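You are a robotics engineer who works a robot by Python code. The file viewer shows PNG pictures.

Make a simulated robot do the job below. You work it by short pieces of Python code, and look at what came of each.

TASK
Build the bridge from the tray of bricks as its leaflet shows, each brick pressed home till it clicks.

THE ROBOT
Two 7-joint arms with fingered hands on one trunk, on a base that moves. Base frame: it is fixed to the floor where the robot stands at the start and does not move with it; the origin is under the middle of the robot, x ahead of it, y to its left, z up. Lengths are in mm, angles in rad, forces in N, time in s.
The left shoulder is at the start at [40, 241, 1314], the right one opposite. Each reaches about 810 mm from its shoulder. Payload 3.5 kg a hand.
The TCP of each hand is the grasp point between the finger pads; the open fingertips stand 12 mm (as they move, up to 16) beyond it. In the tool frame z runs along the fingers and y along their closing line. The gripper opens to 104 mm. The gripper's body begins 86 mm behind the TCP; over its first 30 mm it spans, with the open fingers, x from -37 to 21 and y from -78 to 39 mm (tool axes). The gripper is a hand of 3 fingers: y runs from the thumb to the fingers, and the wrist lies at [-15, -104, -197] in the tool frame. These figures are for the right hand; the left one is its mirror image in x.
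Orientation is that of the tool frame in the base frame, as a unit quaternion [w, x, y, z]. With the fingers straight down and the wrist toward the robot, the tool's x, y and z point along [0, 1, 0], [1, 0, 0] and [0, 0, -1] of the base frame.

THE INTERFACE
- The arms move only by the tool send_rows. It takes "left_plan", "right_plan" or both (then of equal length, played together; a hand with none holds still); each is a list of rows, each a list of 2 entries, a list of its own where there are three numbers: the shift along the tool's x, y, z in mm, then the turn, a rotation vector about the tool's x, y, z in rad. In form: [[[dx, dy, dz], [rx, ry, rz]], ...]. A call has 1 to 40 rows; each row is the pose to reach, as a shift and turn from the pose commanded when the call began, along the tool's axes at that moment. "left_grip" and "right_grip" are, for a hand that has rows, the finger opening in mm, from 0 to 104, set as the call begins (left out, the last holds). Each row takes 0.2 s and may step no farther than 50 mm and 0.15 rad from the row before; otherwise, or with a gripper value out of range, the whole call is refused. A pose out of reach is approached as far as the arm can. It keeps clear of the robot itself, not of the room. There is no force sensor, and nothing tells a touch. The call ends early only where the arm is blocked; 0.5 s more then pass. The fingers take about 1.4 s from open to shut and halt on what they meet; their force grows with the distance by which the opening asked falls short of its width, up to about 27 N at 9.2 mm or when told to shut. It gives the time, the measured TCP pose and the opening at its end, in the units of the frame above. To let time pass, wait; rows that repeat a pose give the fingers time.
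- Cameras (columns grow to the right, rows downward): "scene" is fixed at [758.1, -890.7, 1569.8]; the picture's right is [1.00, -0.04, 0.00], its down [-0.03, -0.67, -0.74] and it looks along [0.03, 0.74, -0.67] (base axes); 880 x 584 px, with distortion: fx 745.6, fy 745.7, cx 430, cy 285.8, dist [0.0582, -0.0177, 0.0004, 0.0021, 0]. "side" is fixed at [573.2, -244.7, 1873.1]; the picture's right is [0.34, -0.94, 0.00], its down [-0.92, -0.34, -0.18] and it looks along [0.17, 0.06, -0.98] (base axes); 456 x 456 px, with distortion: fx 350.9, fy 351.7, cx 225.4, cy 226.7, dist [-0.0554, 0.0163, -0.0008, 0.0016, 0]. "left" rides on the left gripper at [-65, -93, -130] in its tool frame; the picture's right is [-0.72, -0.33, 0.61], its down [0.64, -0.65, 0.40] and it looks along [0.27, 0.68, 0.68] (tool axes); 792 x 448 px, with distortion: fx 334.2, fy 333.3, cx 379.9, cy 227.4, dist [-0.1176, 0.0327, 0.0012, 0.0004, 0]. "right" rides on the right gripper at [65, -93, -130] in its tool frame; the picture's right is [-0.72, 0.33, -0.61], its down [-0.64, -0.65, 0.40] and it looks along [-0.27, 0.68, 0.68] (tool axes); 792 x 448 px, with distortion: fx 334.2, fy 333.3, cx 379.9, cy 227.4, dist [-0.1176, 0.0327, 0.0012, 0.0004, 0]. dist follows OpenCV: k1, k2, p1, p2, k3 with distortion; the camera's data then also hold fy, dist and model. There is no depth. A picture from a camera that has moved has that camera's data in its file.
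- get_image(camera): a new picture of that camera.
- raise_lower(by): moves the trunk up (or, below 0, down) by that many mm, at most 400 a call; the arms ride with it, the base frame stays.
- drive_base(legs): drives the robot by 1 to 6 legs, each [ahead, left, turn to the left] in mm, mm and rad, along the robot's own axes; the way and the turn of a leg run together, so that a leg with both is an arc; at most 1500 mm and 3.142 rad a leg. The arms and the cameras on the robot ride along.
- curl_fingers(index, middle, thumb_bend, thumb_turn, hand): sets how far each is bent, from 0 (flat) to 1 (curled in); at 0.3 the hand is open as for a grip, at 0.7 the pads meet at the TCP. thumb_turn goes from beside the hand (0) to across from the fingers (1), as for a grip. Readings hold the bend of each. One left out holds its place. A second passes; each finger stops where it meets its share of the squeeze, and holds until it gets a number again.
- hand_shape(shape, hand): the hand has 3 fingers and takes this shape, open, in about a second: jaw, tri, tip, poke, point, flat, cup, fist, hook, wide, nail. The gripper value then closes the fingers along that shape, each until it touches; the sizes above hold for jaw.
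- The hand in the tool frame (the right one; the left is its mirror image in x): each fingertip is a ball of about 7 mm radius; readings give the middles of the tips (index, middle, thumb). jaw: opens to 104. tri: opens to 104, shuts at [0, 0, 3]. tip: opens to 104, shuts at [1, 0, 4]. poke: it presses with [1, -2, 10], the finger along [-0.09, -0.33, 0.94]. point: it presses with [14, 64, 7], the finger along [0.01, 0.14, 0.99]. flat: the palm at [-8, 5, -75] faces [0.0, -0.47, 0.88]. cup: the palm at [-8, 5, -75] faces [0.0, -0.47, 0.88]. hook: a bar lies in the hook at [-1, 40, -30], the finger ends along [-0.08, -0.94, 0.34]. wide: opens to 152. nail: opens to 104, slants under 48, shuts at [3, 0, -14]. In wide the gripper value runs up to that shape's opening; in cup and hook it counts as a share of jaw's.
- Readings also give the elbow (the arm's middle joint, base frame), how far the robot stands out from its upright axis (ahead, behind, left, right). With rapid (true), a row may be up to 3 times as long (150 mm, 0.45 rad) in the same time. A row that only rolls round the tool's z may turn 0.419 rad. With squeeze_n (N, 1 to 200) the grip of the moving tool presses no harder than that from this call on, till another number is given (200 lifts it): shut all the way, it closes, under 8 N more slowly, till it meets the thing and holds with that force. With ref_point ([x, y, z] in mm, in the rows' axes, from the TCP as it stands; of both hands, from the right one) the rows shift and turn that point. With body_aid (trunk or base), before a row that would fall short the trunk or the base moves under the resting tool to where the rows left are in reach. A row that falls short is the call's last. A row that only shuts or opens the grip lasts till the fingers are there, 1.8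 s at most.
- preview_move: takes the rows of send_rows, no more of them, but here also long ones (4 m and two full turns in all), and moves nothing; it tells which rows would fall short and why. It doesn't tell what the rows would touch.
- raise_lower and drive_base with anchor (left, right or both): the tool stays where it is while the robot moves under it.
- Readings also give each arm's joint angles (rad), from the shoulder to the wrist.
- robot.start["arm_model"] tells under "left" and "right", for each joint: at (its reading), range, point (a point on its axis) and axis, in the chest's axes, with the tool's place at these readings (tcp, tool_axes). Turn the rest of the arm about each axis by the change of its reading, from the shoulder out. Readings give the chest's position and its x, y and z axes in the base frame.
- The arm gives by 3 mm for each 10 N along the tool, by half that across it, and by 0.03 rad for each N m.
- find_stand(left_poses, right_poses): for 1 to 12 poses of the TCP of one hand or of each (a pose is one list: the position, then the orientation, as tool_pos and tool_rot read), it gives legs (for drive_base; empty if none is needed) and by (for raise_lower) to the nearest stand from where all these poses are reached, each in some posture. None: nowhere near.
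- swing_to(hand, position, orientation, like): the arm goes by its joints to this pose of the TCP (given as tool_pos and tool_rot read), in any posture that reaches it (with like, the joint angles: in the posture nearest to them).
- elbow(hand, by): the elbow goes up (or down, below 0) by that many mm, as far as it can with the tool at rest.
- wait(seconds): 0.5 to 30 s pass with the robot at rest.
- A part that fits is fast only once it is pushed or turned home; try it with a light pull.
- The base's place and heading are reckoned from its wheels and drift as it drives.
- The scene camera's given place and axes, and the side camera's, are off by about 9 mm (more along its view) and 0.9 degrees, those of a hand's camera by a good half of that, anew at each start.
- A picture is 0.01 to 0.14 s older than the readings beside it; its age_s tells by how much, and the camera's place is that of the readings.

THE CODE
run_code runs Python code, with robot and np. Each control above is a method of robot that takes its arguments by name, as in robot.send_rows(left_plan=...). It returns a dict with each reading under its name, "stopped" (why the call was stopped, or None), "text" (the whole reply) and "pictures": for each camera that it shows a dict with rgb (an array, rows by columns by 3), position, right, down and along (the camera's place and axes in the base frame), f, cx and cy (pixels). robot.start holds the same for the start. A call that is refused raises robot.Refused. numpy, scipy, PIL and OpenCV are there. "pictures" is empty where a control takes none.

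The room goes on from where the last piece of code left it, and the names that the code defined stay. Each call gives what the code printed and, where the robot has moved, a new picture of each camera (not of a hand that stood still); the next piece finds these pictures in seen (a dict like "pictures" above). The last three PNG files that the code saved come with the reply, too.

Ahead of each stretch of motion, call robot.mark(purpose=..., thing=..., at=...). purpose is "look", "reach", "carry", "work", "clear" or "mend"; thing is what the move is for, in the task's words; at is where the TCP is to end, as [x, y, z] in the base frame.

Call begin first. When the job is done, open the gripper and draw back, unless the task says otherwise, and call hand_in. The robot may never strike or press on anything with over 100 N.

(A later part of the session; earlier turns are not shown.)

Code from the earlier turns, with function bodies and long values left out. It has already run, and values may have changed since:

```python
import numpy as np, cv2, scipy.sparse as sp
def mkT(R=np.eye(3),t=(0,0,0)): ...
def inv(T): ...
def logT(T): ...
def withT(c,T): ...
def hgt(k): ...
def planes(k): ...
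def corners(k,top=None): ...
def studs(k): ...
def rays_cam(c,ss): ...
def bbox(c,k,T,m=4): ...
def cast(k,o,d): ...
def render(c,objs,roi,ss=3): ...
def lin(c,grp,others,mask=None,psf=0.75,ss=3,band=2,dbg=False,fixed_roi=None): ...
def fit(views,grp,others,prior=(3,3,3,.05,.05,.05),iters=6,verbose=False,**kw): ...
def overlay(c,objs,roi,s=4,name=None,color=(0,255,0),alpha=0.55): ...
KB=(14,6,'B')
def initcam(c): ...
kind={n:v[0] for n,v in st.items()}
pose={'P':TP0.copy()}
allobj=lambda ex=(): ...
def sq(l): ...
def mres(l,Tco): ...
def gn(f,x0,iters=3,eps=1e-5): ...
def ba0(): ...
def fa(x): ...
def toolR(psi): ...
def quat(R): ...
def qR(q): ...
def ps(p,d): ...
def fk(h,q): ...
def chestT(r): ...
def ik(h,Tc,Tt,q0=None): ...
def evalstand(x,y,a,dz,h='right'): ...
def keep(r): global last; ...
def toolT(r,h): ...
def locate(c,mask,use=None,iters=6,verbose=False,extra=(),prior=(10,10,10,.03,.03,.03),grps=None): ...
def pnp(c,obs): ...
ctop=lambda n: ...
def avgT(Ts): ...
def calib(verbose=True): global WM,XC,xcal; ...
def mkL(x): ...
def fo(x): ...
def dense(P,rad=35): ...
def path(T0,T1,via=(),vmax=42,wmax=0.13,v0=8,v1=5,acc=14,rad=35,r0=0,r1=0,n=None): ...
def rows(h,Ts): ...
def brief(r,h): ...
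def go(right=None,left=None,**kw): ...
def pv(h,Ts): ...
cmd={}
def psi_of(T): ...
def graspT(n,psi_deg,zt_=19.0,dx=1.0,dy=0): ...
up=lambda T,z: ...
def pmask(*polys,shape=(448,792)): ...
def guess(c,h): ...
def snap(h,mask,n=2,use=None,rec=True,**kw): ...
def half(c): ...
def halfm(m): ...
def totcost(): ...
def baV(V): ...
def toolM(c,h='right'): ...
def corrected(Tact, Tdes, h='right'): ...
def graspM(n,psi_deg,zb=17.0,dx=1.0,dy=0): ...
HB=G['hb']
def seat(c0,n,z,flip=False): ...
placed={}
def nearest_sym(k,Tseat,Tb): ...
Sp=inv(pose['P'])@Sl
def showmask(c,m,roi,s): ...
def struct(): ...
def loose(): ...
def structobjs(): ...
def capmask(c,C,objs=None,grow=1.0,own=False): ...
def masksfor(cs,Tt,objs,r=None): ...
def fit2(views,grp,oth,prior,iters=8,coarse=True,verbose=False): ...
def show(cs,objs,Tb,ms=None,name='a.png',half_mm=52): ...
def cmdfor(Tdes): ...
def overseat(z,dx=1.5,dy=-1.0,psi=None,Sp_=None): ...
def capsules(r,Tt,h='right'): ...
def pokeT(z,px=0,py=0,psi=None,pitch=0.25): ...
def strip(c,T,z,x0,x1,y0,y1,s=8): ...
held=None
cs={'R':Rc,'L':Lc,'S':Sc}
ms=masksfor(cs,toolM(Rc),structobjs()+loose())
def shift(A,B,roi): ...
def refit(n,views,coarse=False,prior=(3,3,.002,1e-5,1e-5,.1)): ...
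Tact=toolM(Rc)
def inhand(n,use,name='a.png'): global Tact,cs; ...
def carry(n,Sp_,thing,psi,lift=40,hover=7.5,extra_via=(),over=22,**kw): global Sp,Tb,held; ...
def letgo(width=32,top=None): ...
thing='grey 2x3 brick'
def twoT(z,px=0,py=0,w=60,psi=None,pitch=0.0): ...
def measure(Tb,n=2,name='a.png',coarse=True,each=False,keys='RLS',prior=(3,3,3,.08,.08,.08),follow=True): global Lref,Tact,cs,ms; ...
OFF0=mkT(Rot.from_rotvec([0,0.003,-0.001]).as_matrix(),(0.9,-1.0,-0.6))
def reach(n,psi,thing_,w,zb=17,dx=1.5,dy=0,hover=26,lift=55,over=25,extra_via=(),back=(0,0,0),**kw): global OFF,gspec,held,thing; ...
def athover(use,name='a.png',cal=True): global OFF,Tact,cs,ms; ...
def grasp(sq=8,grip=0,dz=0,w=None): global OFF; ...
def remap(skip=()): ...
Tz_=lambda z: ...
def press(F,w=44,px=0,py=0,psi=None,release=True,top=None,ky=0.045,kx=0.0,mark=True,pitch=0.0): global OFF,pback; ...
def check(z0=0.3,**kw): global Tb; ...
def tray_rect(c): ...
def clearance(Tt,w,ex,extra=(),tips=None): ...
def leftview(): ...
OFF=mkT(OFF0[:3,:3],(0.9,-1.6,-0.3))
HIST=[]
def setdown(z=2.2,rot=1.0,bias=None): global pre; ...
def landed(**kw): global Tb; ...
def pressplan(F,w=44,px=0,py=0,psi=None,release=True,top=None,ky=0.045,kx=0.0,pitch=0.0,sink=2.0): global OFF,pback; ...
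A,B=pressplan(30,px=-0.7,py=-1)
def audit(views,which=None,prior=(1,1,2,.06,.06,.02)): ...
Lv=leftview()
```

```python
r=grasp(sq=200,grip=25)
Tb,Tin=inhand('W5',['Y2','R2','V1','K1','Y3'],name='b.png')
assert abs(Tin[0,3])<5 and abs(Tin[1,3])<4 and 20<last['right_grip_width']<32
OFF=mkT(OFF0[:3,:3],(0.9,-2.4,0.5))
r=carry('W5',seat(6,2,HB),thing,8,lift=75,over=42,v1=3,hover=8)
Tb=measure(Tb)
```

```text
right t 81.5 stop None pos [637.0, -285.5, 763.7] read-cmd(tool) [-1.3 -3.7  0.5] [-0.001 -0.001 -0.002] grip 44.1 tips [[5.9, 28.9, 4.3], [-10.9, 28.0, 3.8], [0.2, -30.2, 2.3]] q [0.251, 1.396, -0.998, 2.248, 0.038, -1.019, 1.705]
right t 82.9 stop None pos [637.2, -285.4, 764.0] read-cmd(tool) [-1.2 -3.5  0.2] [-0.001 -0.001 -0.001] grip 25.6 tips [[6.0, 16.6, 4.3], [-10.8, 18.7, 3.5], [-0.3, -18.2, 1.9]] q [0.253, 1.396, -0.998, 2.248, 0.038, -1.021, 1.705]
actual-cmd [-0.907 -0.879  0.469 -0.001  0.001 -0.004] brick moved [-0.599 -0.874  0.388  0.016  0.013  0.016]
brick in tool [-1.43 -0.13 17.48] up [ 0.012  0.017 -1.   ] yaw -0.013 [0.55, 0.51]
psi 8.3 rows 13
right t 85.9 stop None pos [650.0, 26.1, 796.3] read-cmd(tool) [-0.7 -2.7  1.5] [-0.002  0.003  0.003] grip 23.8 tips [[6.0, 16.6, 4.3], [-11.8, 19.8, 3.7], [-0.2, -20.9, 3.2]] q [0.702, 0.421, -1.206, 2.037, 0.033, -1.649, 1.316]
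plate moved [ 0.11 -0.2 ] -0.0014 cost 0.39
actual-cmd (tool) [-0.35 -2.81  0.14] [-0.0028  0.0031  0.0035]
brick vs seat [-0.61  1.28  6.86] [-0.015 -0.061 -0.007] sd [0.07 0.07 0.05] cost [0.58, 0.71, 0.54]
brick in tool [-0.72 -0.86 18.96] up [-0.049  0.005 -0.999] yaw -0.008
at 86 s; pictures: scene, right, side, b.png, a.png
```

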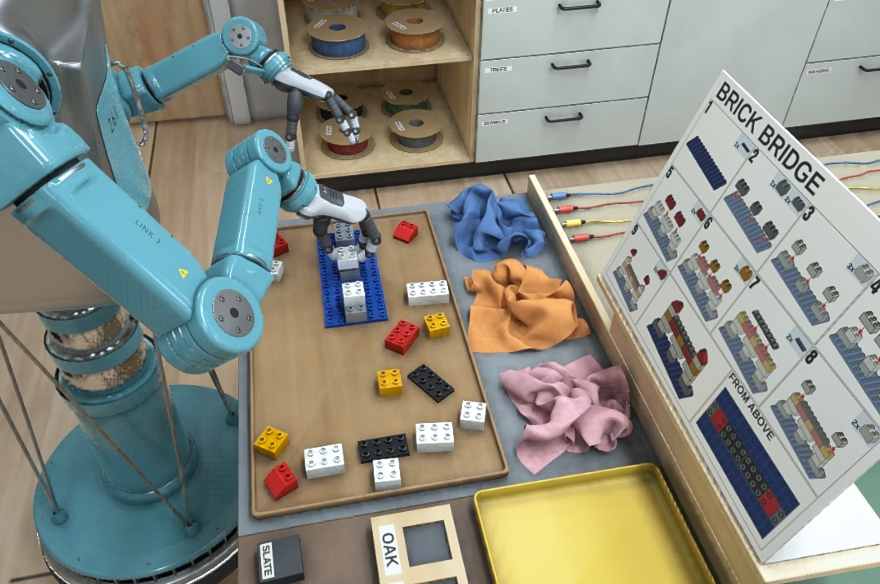

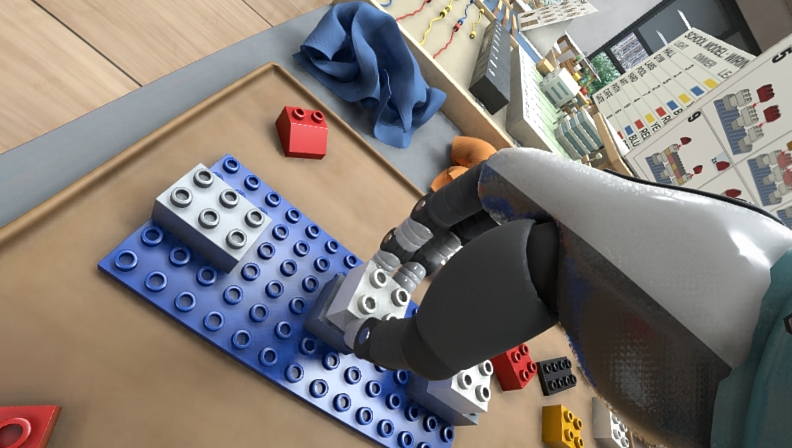

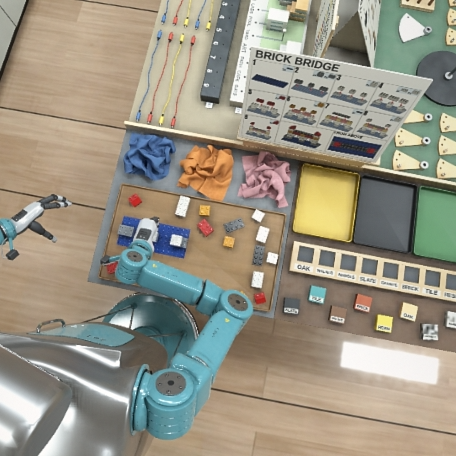

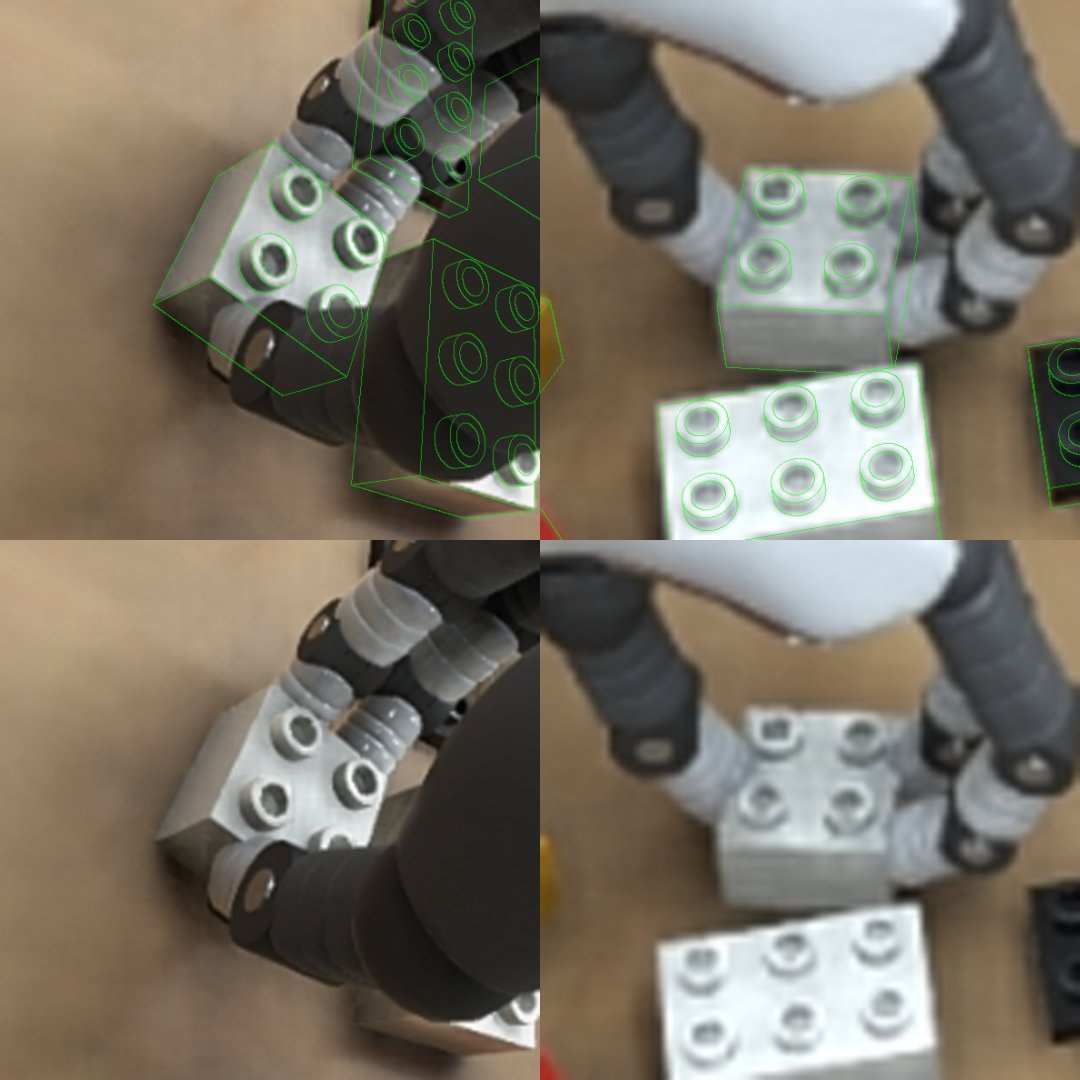

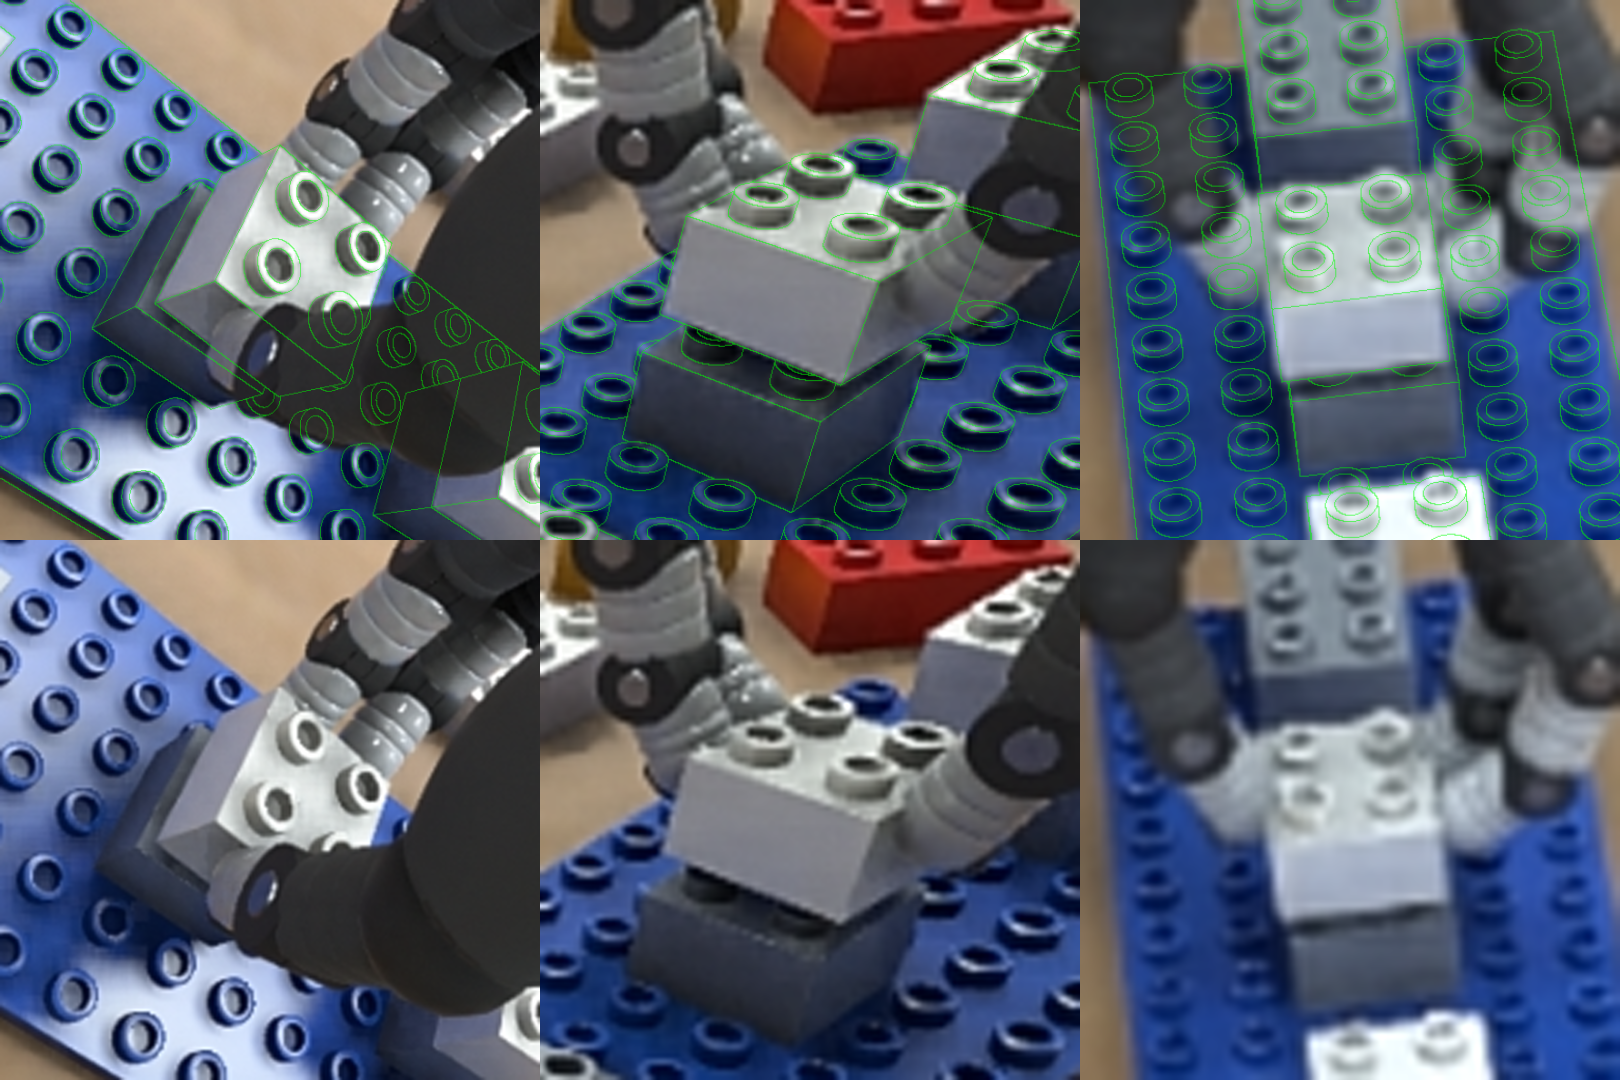

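```python
def landed(zmax=4.15,**kw):
    global Tb
    Tb=measure(up(pose['P']@Sp,3.5),coarse=False,**kw); post=logT(inv(cmd['right'])@WM@Tact); HIST.append((held,pre,post)); print('drift',(post-pre).round(3))
    d=logT(inv(pose['P']@Sp)@Tb); return abs(d[0])<0.65 and abs(d[1])<0.65 and d[2]<zmax and abs(d[5])<0.025 and np.abs(d[3:5]).max()<0.05
def press(F,w=44,**kw):
    A,B=pressplan(F,w=w,**kw); return go(A+B,right_grip=w,squeeze_n=200)
r=setdown(z=1.5)
if landed(name='b.png'):
    r=press(32,py=-1); check()
```

```text
bias [0.  0.8 0. ]
right t 86.8 stop None pos [651.4, 29.4, 791.0] read-cmd(tool) [ 0.7 -1.5  1.3] [-0.005  0.004  0.002] grip 24.0 tips [[6.0, 16.6, 4.3], [-11.8, 19.8, 3.7], [-0.2, -20.9, 3.2]] q [0.723, 0.379, -1.225, 1.983, 0.031, -1.684, 1.283]
plate moved [-0.13  0.  ] 0.0001 cost 0.38
actual-cmd (tool) [-0.21 -1.82 -0.16] [-0.0073  0.0043  0.0024]
brick vs seat [-0.16  0.01  3.53] [0.003 0.01  0.002] sd [0.08 0.08 0.06] cost [0.62, 0.78, 0.46]
brick in tool [-1.22 -1.11 17.29] up [-0.038  0.013 -0.999] yaw -0.008
drift [ 0.133  0.995 -0.303 -0.004  0.001 -0.001]
right t 89.1 stop None pos [624.0, 28.9, 809.2] read-cmd(tool) [  3.6   2.  -16.2] [-0.046  0.014  0.006] grip 42.4 tips [[5.6, 27.8, 2.9], [-11.0, 26.1, 2.6], [0.6, -30.3, 3.1]] q [0.679, 0.414, -1.248, 2.119, -0.03, -1.717, 1.337]
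plate moved [-0.29  0.66] 0.0047 cost 0.43
actual-cmd (tool) [  2.07   1.66 -15.71] [-0.0476  0.0146 -0.0001]
brick vs seat [3.47 2.89 4.22] [-0.014  0.075  0.135] sd [0.09 0.08 0.07] cost [0.9, 0.83, 0.57]
brick in tool [-2.18 21.02 33.78] up [ 0.085  0.028 -0.996] yaw -0.144
balls in plate axes [[4.2, -6.6, 31.6], [-11.9, -2.6, 30.4]]
at 89 s; pictures: scene, right, side, b.png, a.png
```

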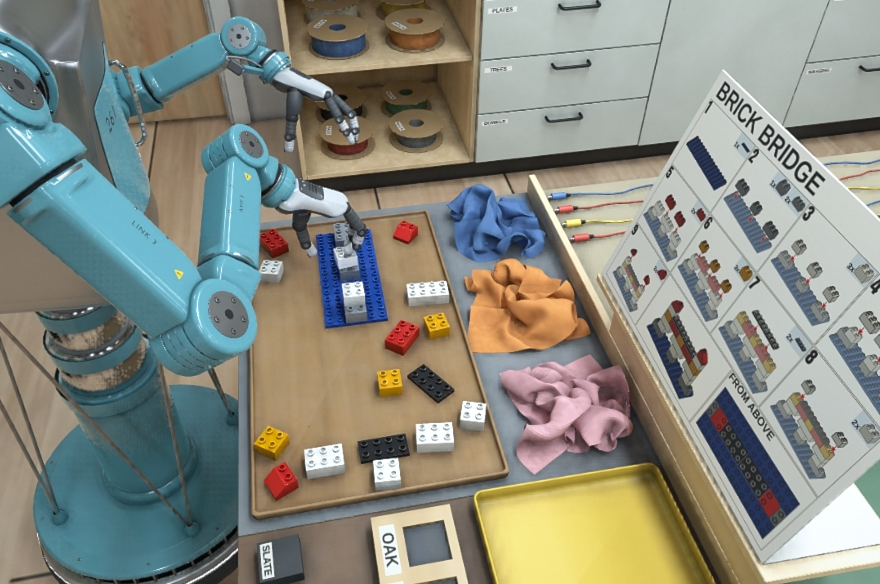

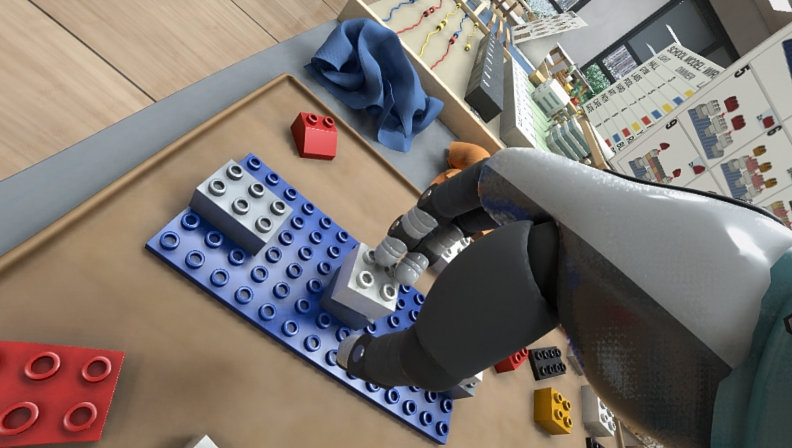

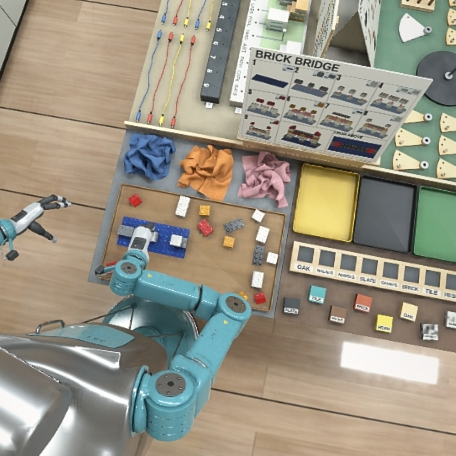

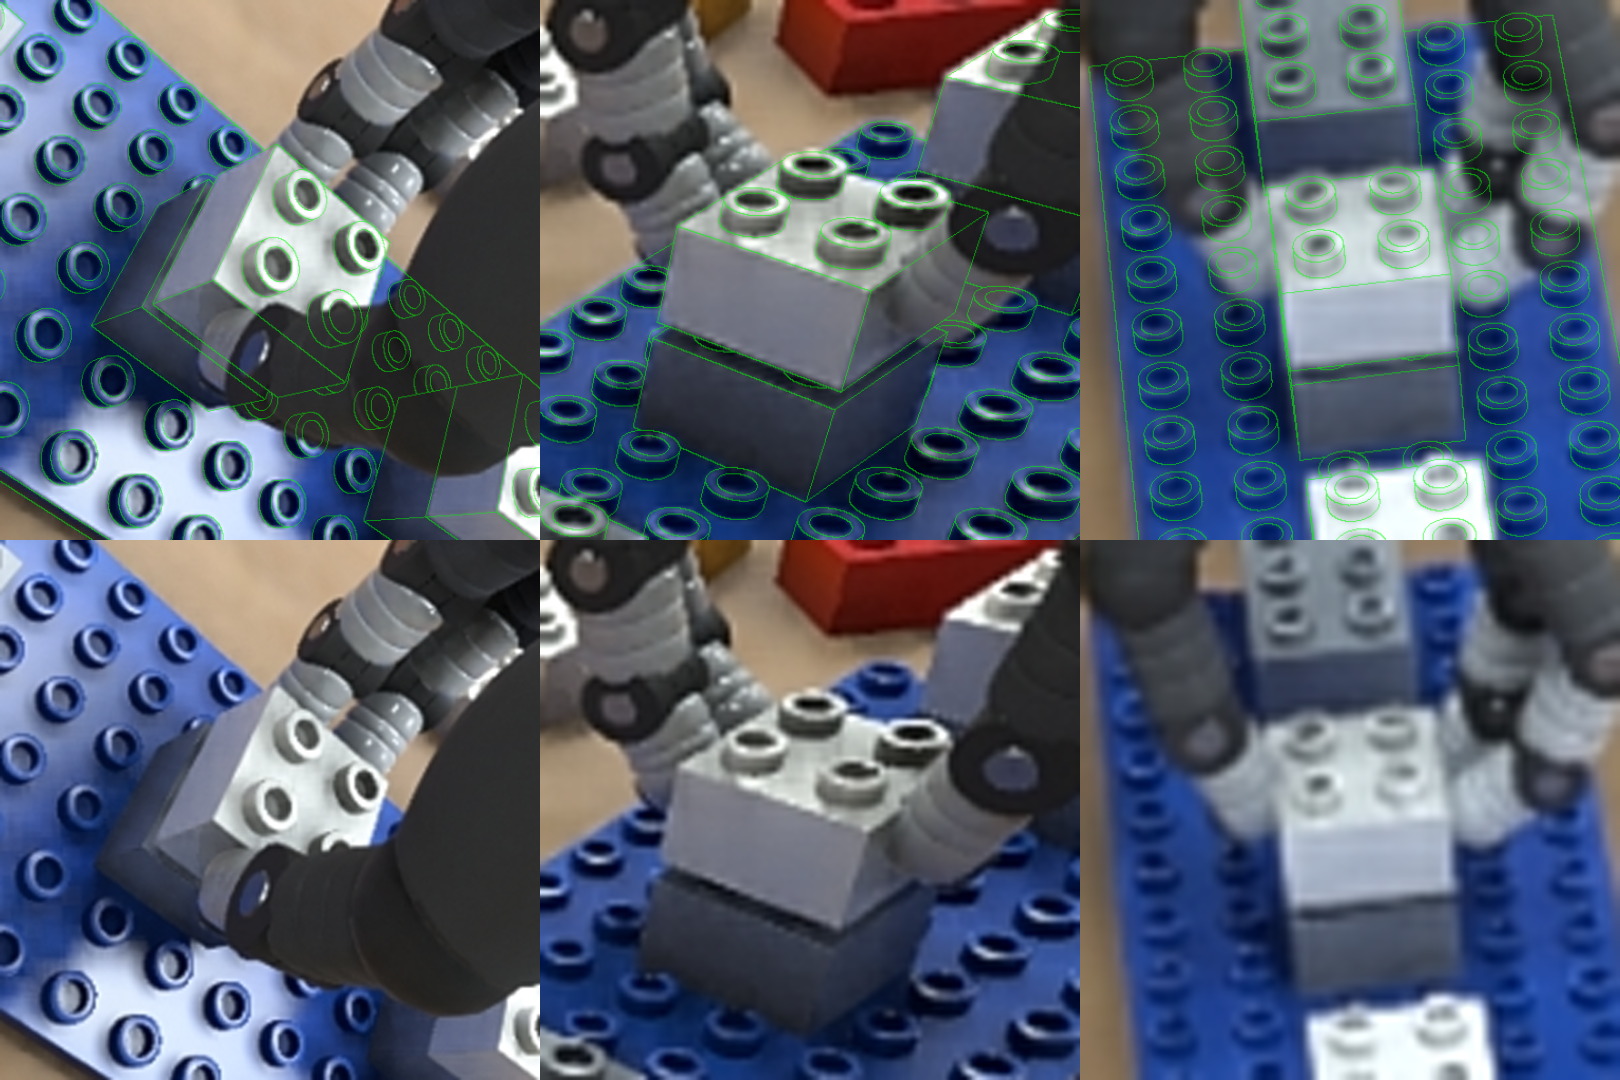

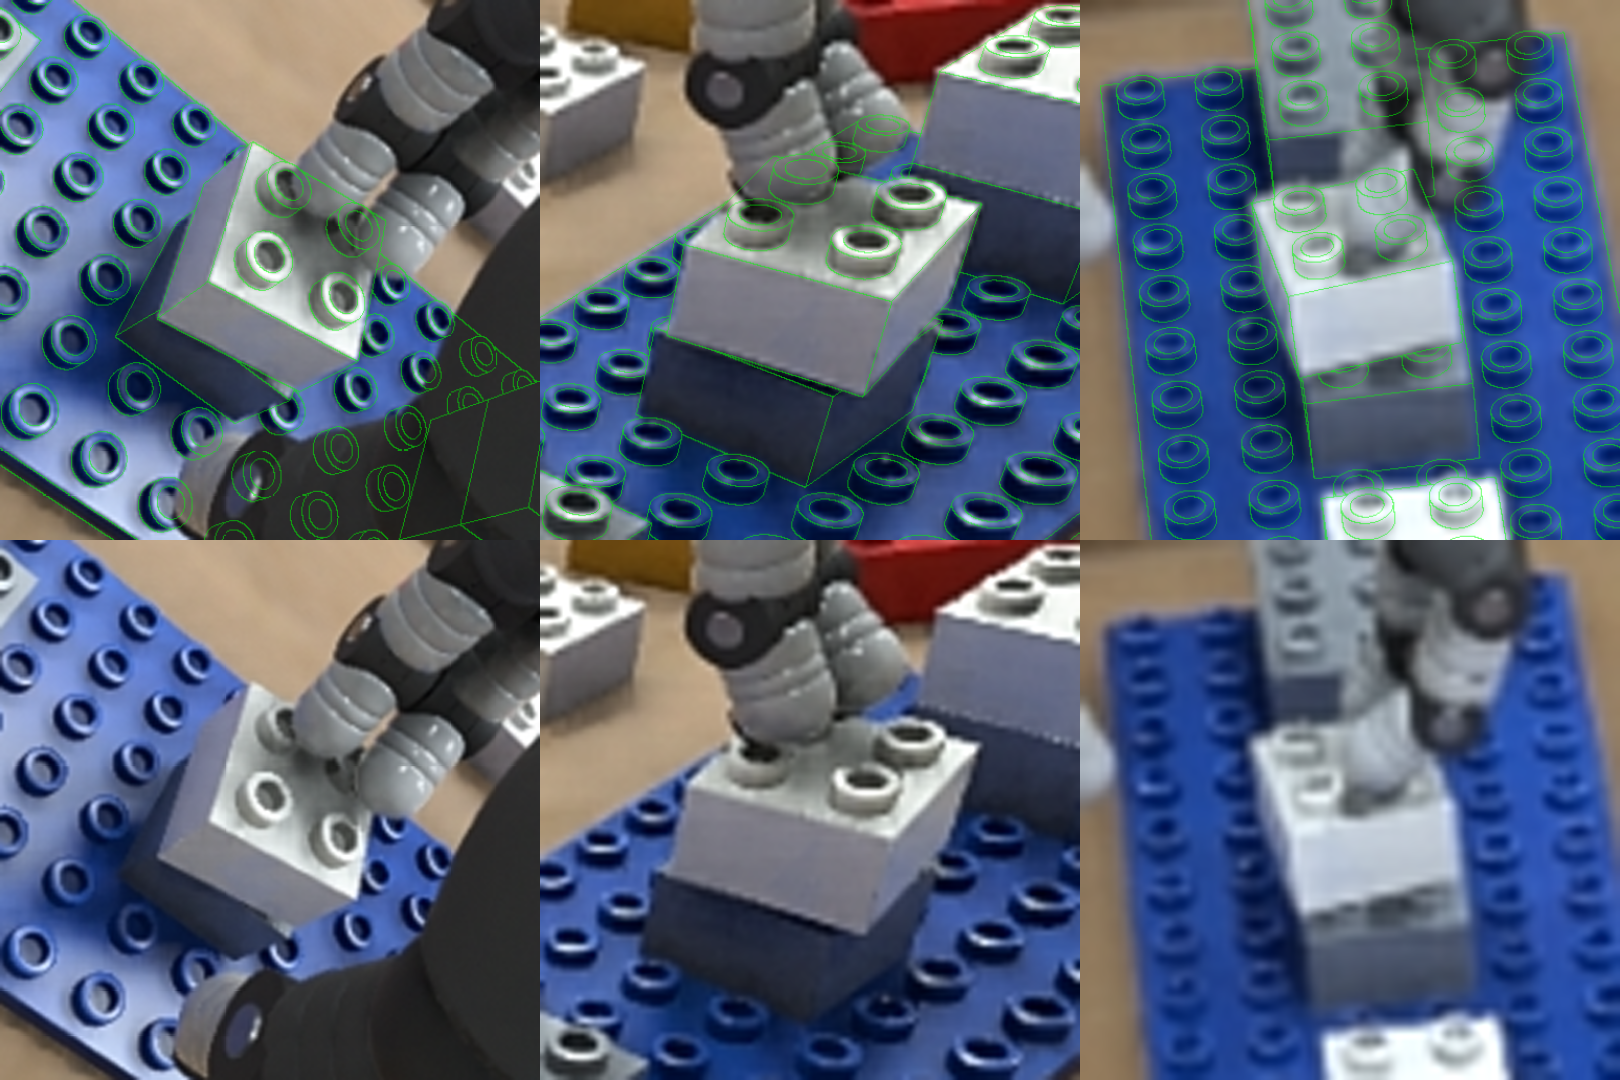

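```python
OFF=OFF0.copy(); pose['W5']=Tb.copy(); gspec=('W5',12,15,1.5,0)
Tg=cmdfor(graspM(*gspec)); Th=up(Tg,28); p0=cmd['right'][:3,3]
robot.mark(purpose='mend',thing=thing,at=Tg[:3,3].round().tolist())
print(p0,Th[:3,3])
b=cmd['right'][:3,:3]@np.array(pback)
r=go([mkT(cmd['right'][:3,:3],p0+b*0.5+[0,0,8]),mkT(cmd['right'][:3,:3],p0+b+[0,0,17]),mkT(cmd['right'][:3,:3],p0+b+[0,0,26])]+path(mkT(cmd['right'][:3,:3],p0+b+[0,0,26]),Th,v0=6))
pose.pop('W5'); Tb=measure(Tb,each=True)
```

```text
[622.62219099  25.00336117 793.01945487] [647.32823035  29.95250304 818.40696103]
right t 90.7 stop None pos [645.1, 29.0, 818.4] read-cmd(tool) [-0.3 -2.4  0. ] [-0.003 -0.004 -0.   ] grip 42.9 tips [[6.3, 29.0, 4.6], [-11.1, 28.7, 3.8], [0.6, -30.3, 3.1]] q [0.759, 0.454, -1.206, 2.096, 0.141, -1.625, 1.197]
plate moved [ 0.57 -0.18] -0.002 cost 0.42
actual-cmd (tool) [ 0.41 -2.93  0.41] [-0.0028 -0.0029  0.0035]
brick vs seat [ 0.76 -0.17  4.14] [-0.     0.008  0.464] sd [0.06 0.06 0.04] cost [0.6, 0.76, 0.47]
brick in tool [-3.3   4.69 42.1 ] up [ 0.002  0.002 -1.   ] yaw -0.332
   R [ 0.636 -0.352  3.898 -0.002  0.009  0.464]
   L [ 0.185 -0.525  3.768 -0.002  0.007  0.465]
   S [0.762 0.13  4.226 0.01  0.029 0.473]
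at 91 s; pictures: scene, right, side, a.png
```

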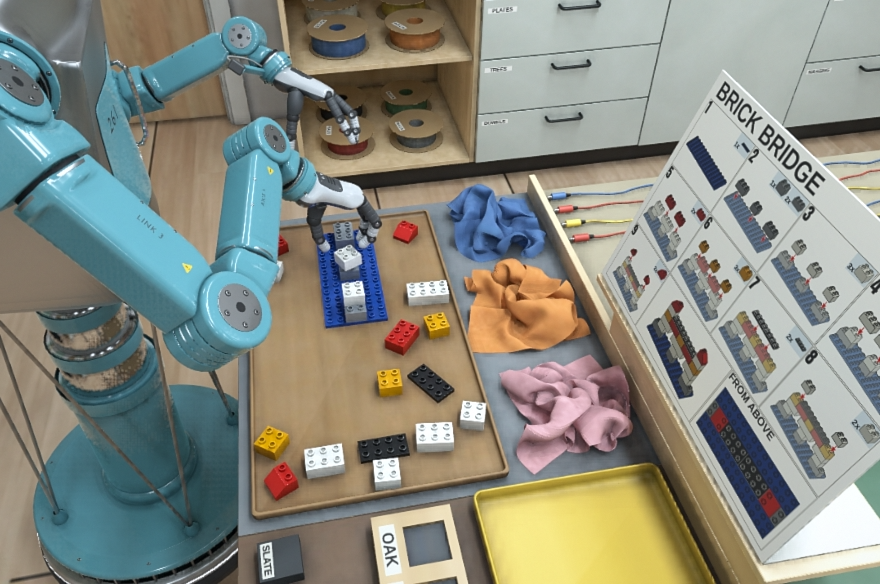

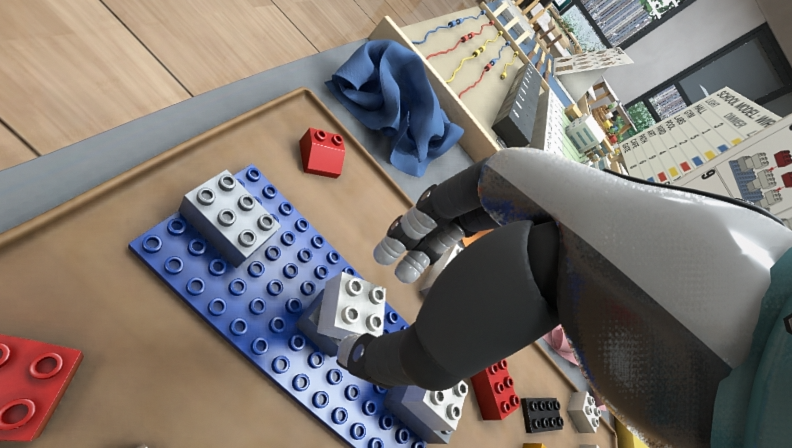

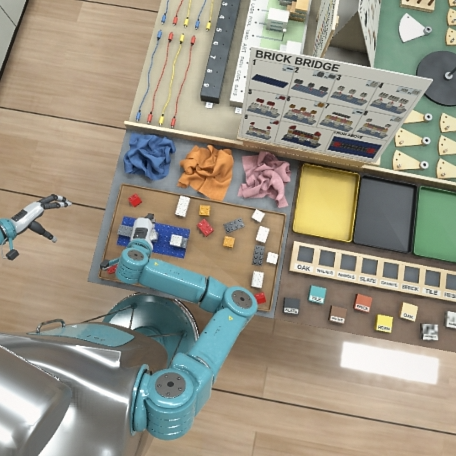

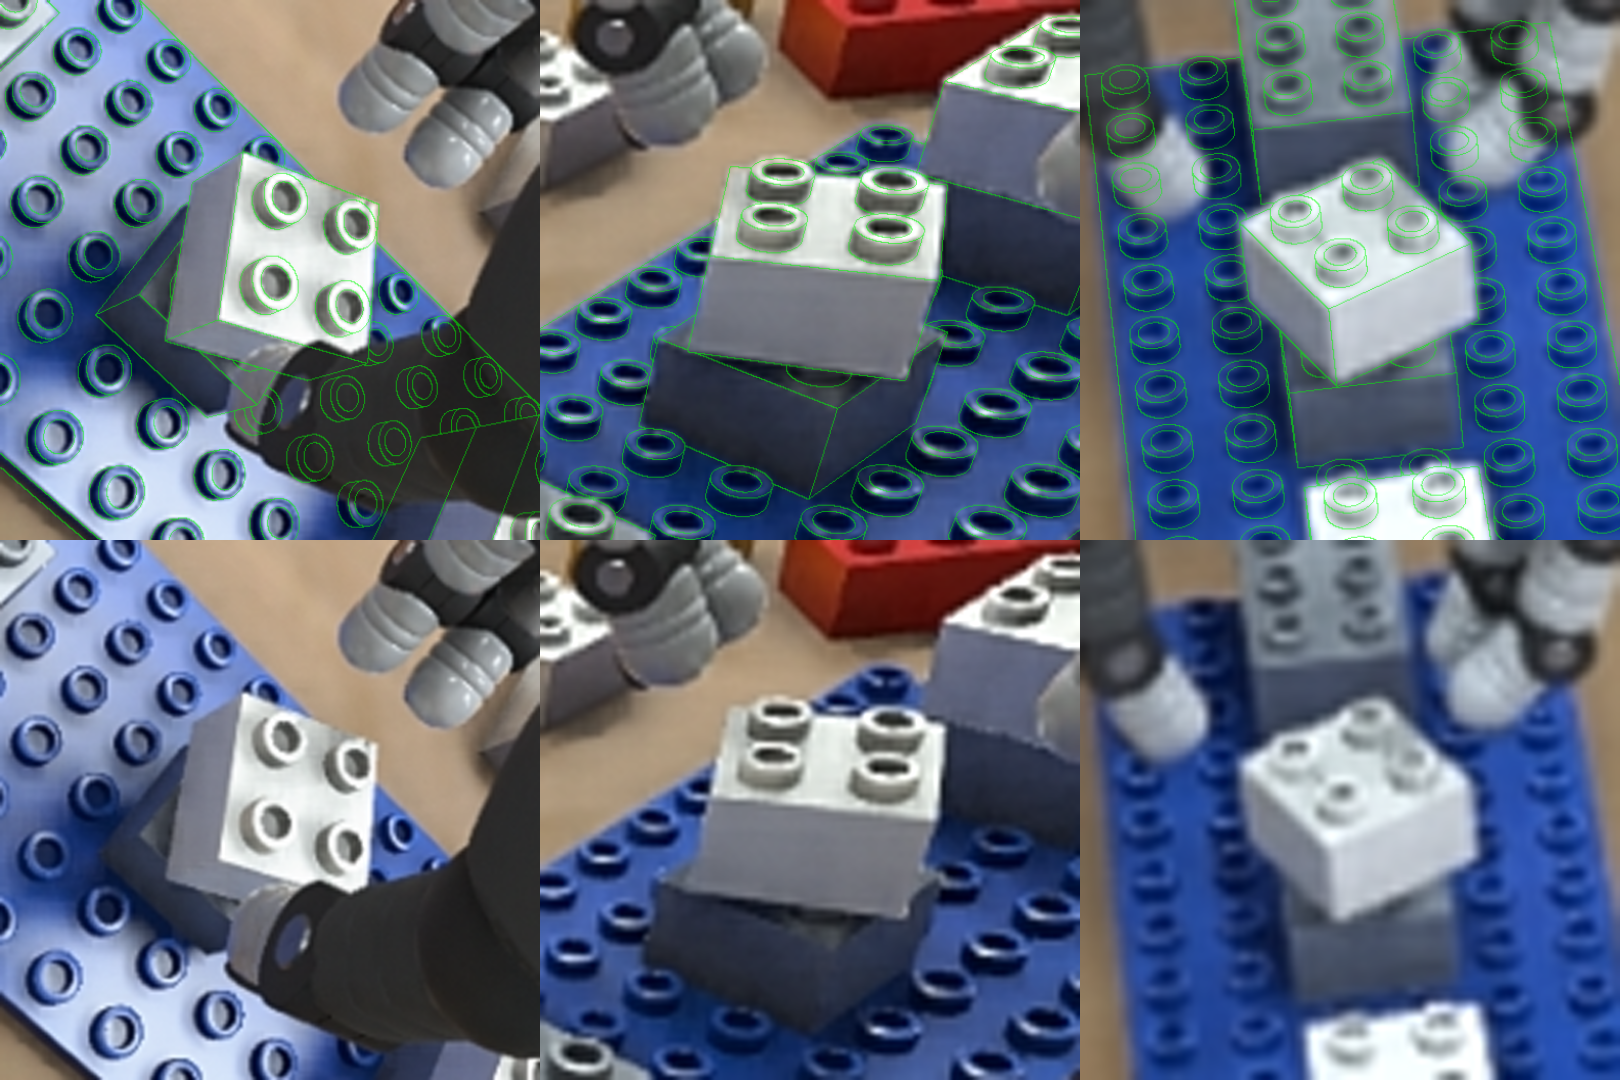

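```python
OFF=inv(cmd['right'])@WM@Tact; OFF=mkT(OFF0[:3,:3],OFF[:3,3]+[0,0.6,-0.6])
pose['W5']=Tb.copy(); gspec=('W5',35,15.5,1.5,0); T1=cmdfor(graspM(*gspec)); pose.pop('W5')
robot.mark(purpose='mend',thing=thing,at=T1[:3,3].round().tolist())
Tm=up(T1,25)
r=go(path(cmd['right'],Tm)+path(Tm,T1,v0=5,v1=4))
r=go([cmd['right']],right_grip=24,squeeze_n=200)
Tb=measure(Tb,name='b.png')
Tin=inv(Tact)@Tb; S=pose['P']@Sp; T1=corrected(Tact,up(S,7.5)@inv(Tin)); T0=up(cmd['right'],4.5)
r=go([T0]+path(T0,T1))
Tb=measure(up(S,7.5))
```

```text
right t 92.2 stop None pos [650.3, 28.1, 790.7] read-cmd(tool) [-0.7 -1.8  0.5] [ 0.005 -0.     0.002] grip 42.9 tips [[6.3, 29.0, 4.6], [-11.1, 28.7, 3.8], [0.6, -30.3, 3.1]] q [0.77, 0.565, -1.23, 2.035, 0.274, -1.285, 0.93]
right t 93.6 stop None pos [650.3, 28.1, 790.8] read-cmd(tool) [-0.7 -1.8  0.4] [ 0.005 -0.     0.002] grip 26.5 tips [[6.0, 19.6, 3.8], [-11.3, 19.8, 3.6], [-0.1, -22.2, 2.3]] q [0.77, 0.565, -1.23, 2.037, 0.274, -1.286, 0.932]
plate moved [ 0.07 -0.06] -0.0007 cost 0.37
actual-cmd (tool) [ 0.35 -1.34  0.73] [0.0011 0.0023 0.001 ]
brick vs seat [ 1.21 -0.43  4.95] [0.006 0.    0.45 ] sd [0.07 0.07 0.05] cost [0.58, 0.8, 0.65]
brick in tool [-1.11 -0.46 13.77] up [-0.002  0.004 -1.   ] yaw 0.013
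right t 95.1 stop None pos [649.5, 28.4, 792.9] read-cmd(tool) [ 0.3 -2.1  0.9] [0.003 0.002 0.004] grip 25.4 tips [[6.0, 19.6, 3.8], [-11.3, 19.8, 3.6], [0.5, -22.9, 3.2]] q [0.689, 0.41, -1.19, 2.014, 0.04, -1.63, 1.269]
plate moved [-0.   -0.03] -0.0003 cost 0.38
actual-cmd (tool) [ 0.47 -2.19  1.09] [0.0021 0.0037 0.0033]
brick vs seat [0.73 1.08 6.45] [-0.001 -0.     0.   ] sd [0.07 0.07 0.05] cost [0.57, 0.66, 0.62]
brick in tool [-1.13 -0.67 14.44] up [ 0.     0.004 -1.   ] yaw 0.011
at 95 s; pictures: scene, right, side, b.png, a.png
```

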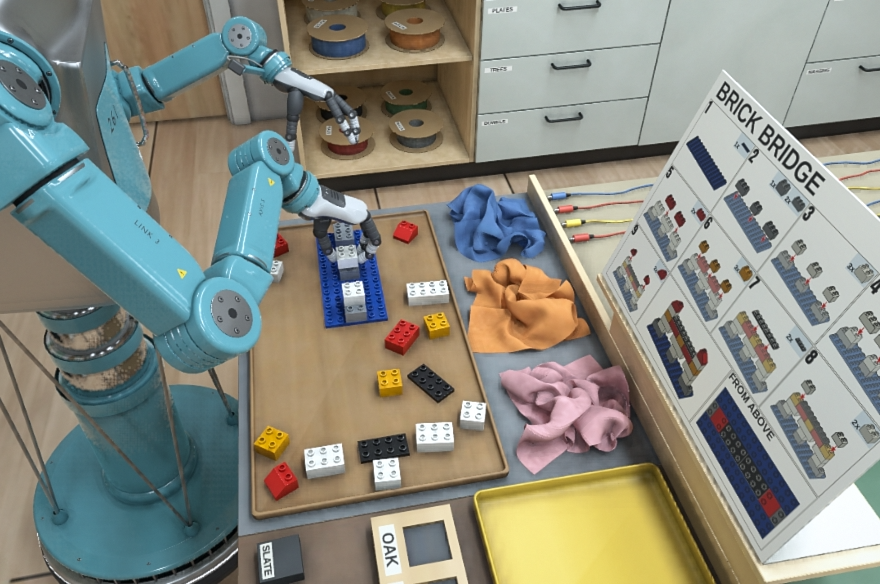

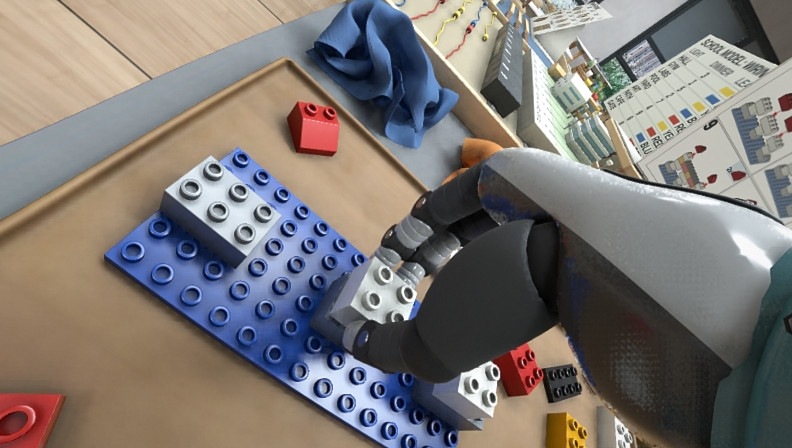

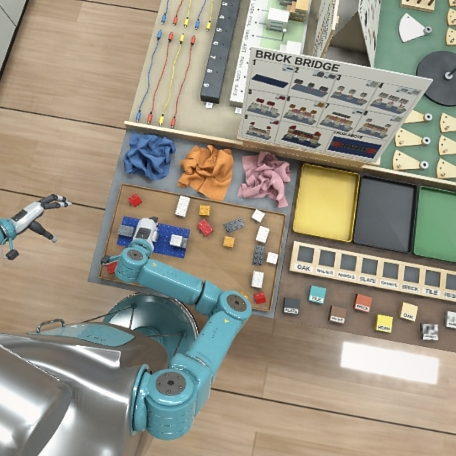

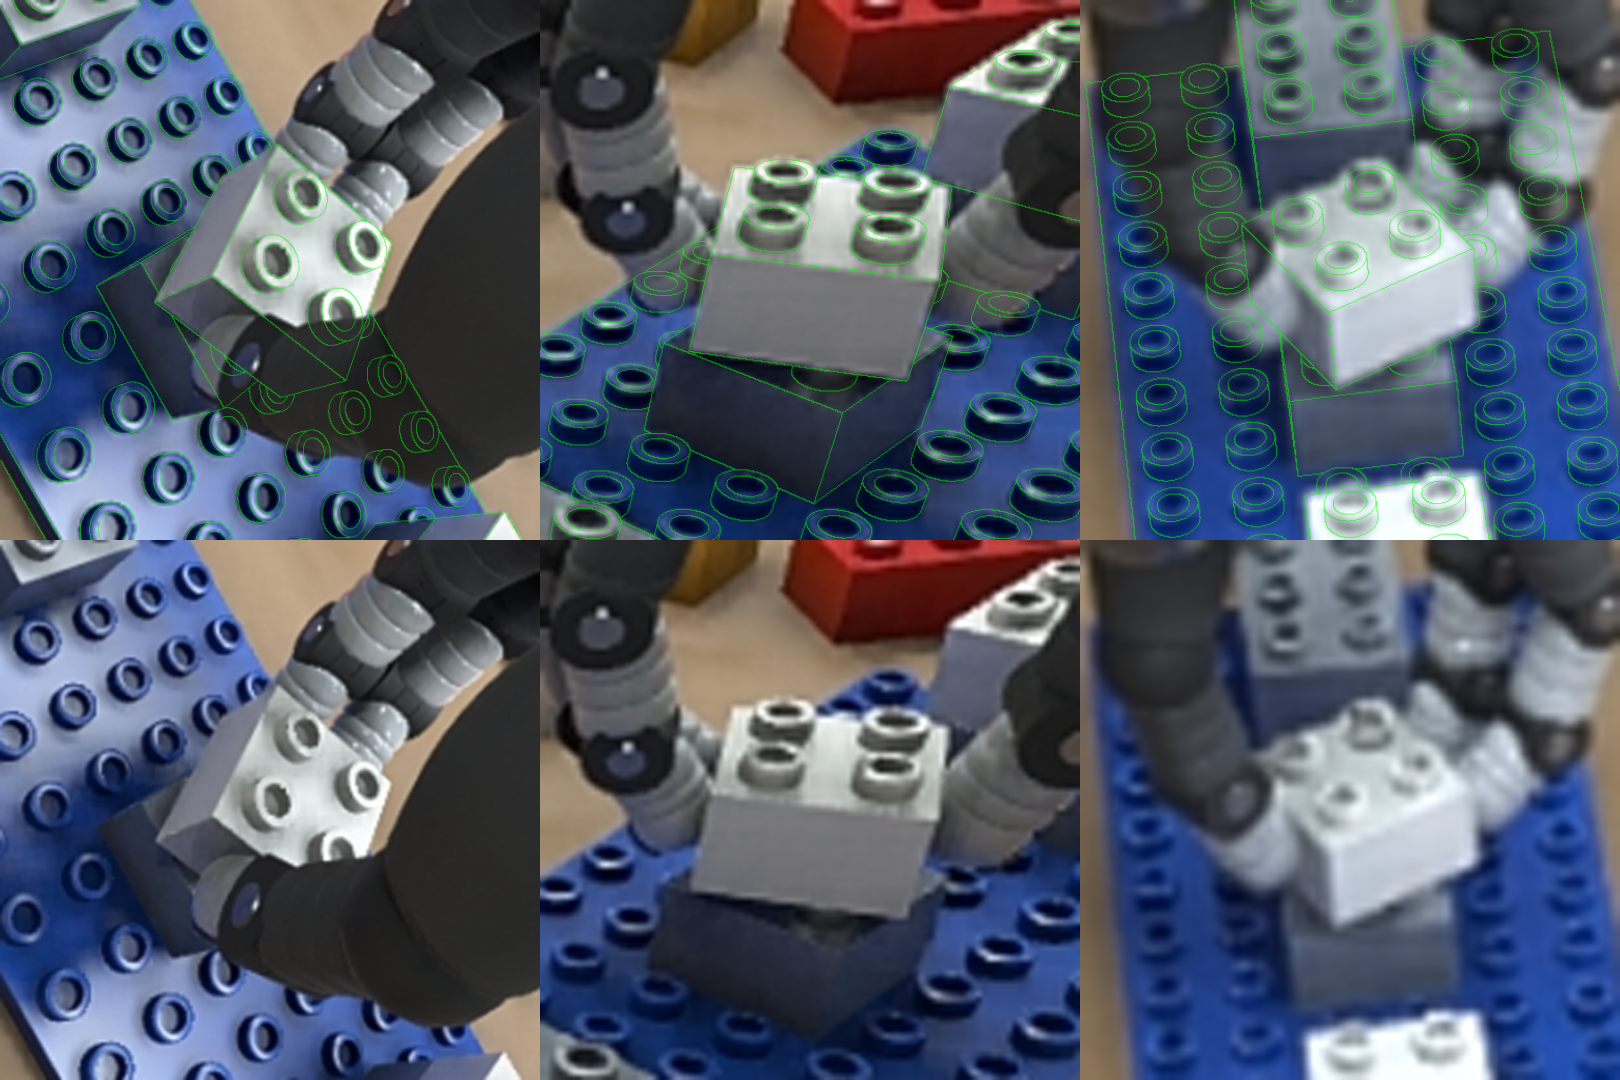

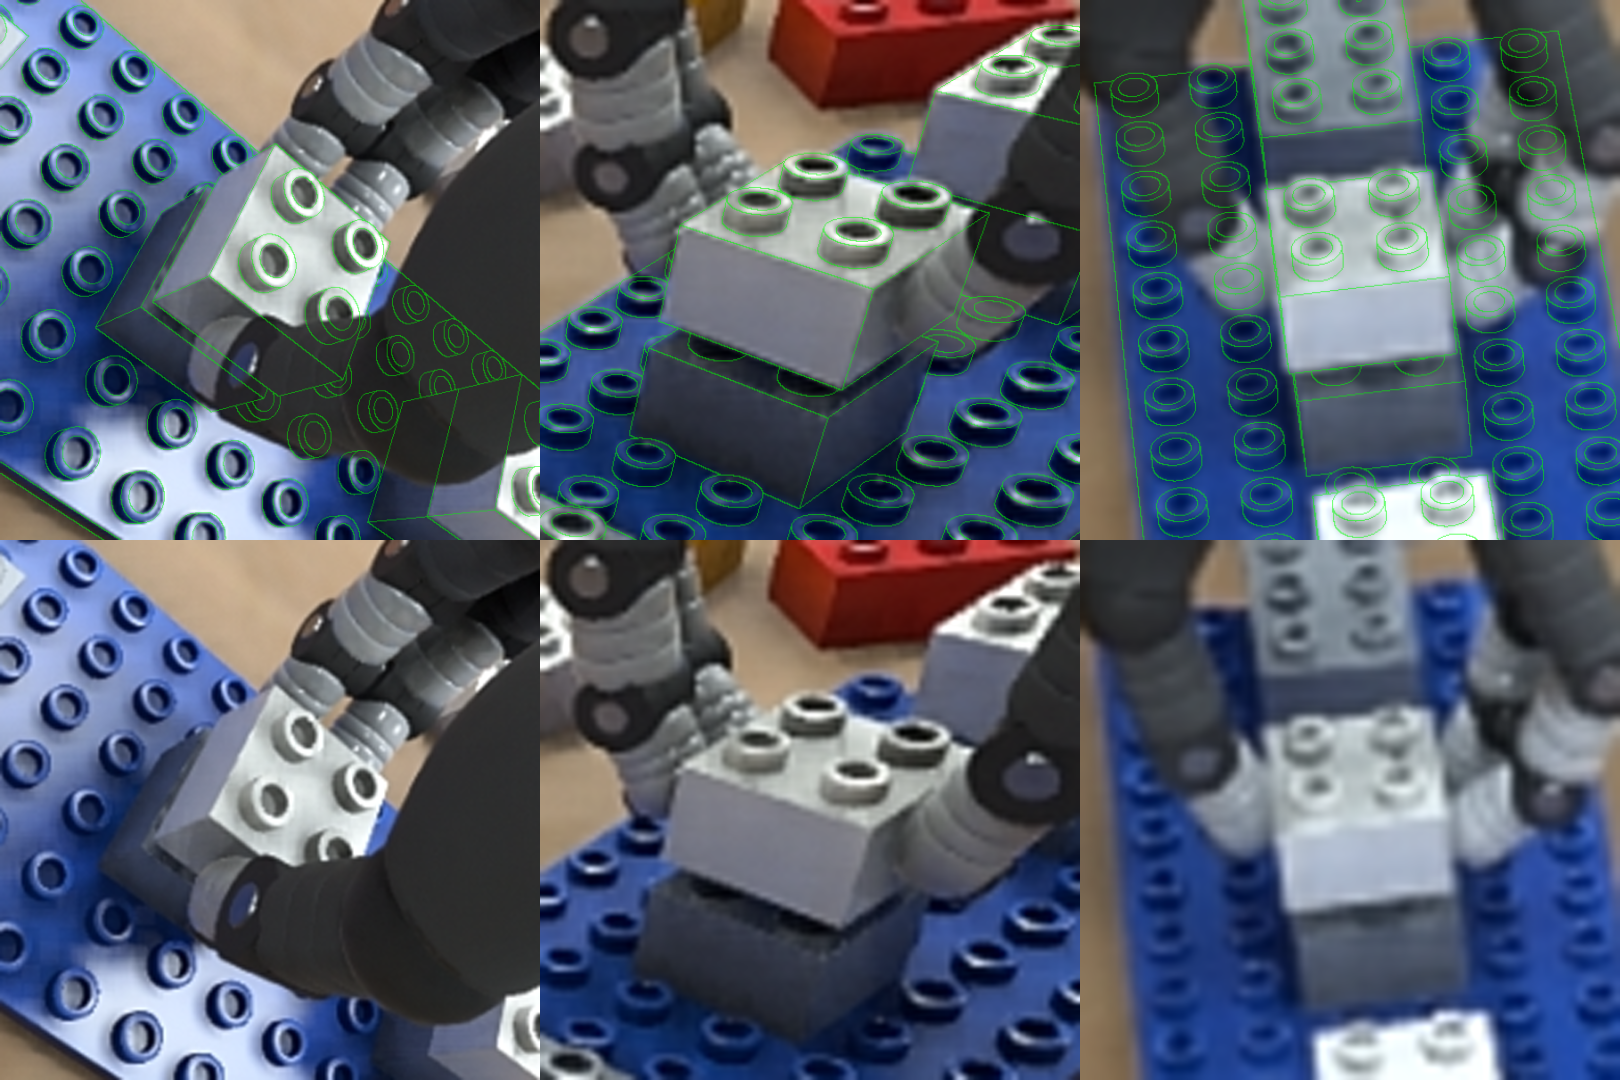

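```python
r=setdown(z=0.0); print(landed())
```

```text
bias [0.   0.49 0.  ]
right t 96.3 stop None pos [650.5, 28.1, 789.0] read-cmd(tool) [ 0.6 -1.7 -1.7] [-0.001  0.002  0.001] grip 26.7 tips [[6.0, 19.6, 3.8], [-11.3, 19.8, 3.6], [0.7, -22.7, 2.4]] q [0.684, 0.412, -1.192, 2.002, 0.035, -1.613, 1.269]
plate moved [-0.36  0.08] -0.0004 cost 0.37
actual-cmd (tool) [ 0.36 -1.59 -0.86] [-0.0014  0.0033  0.0008]
brick vs seat [-0.07  0.02  3.03] [0.001 0.007 0.001] sd [0.07 0.07 0.05] cost [0.54, 0.66, 0.43]
brick in tool [-1.43 -0.93 13.37] up [ 0.007  0.008 -1.   ] yaw 0.013
drift [-0.109  0.607 -1.952 -0.003 -0.    -0.002]
True
at 96 s; pictures: scene, right, side, a.png
```

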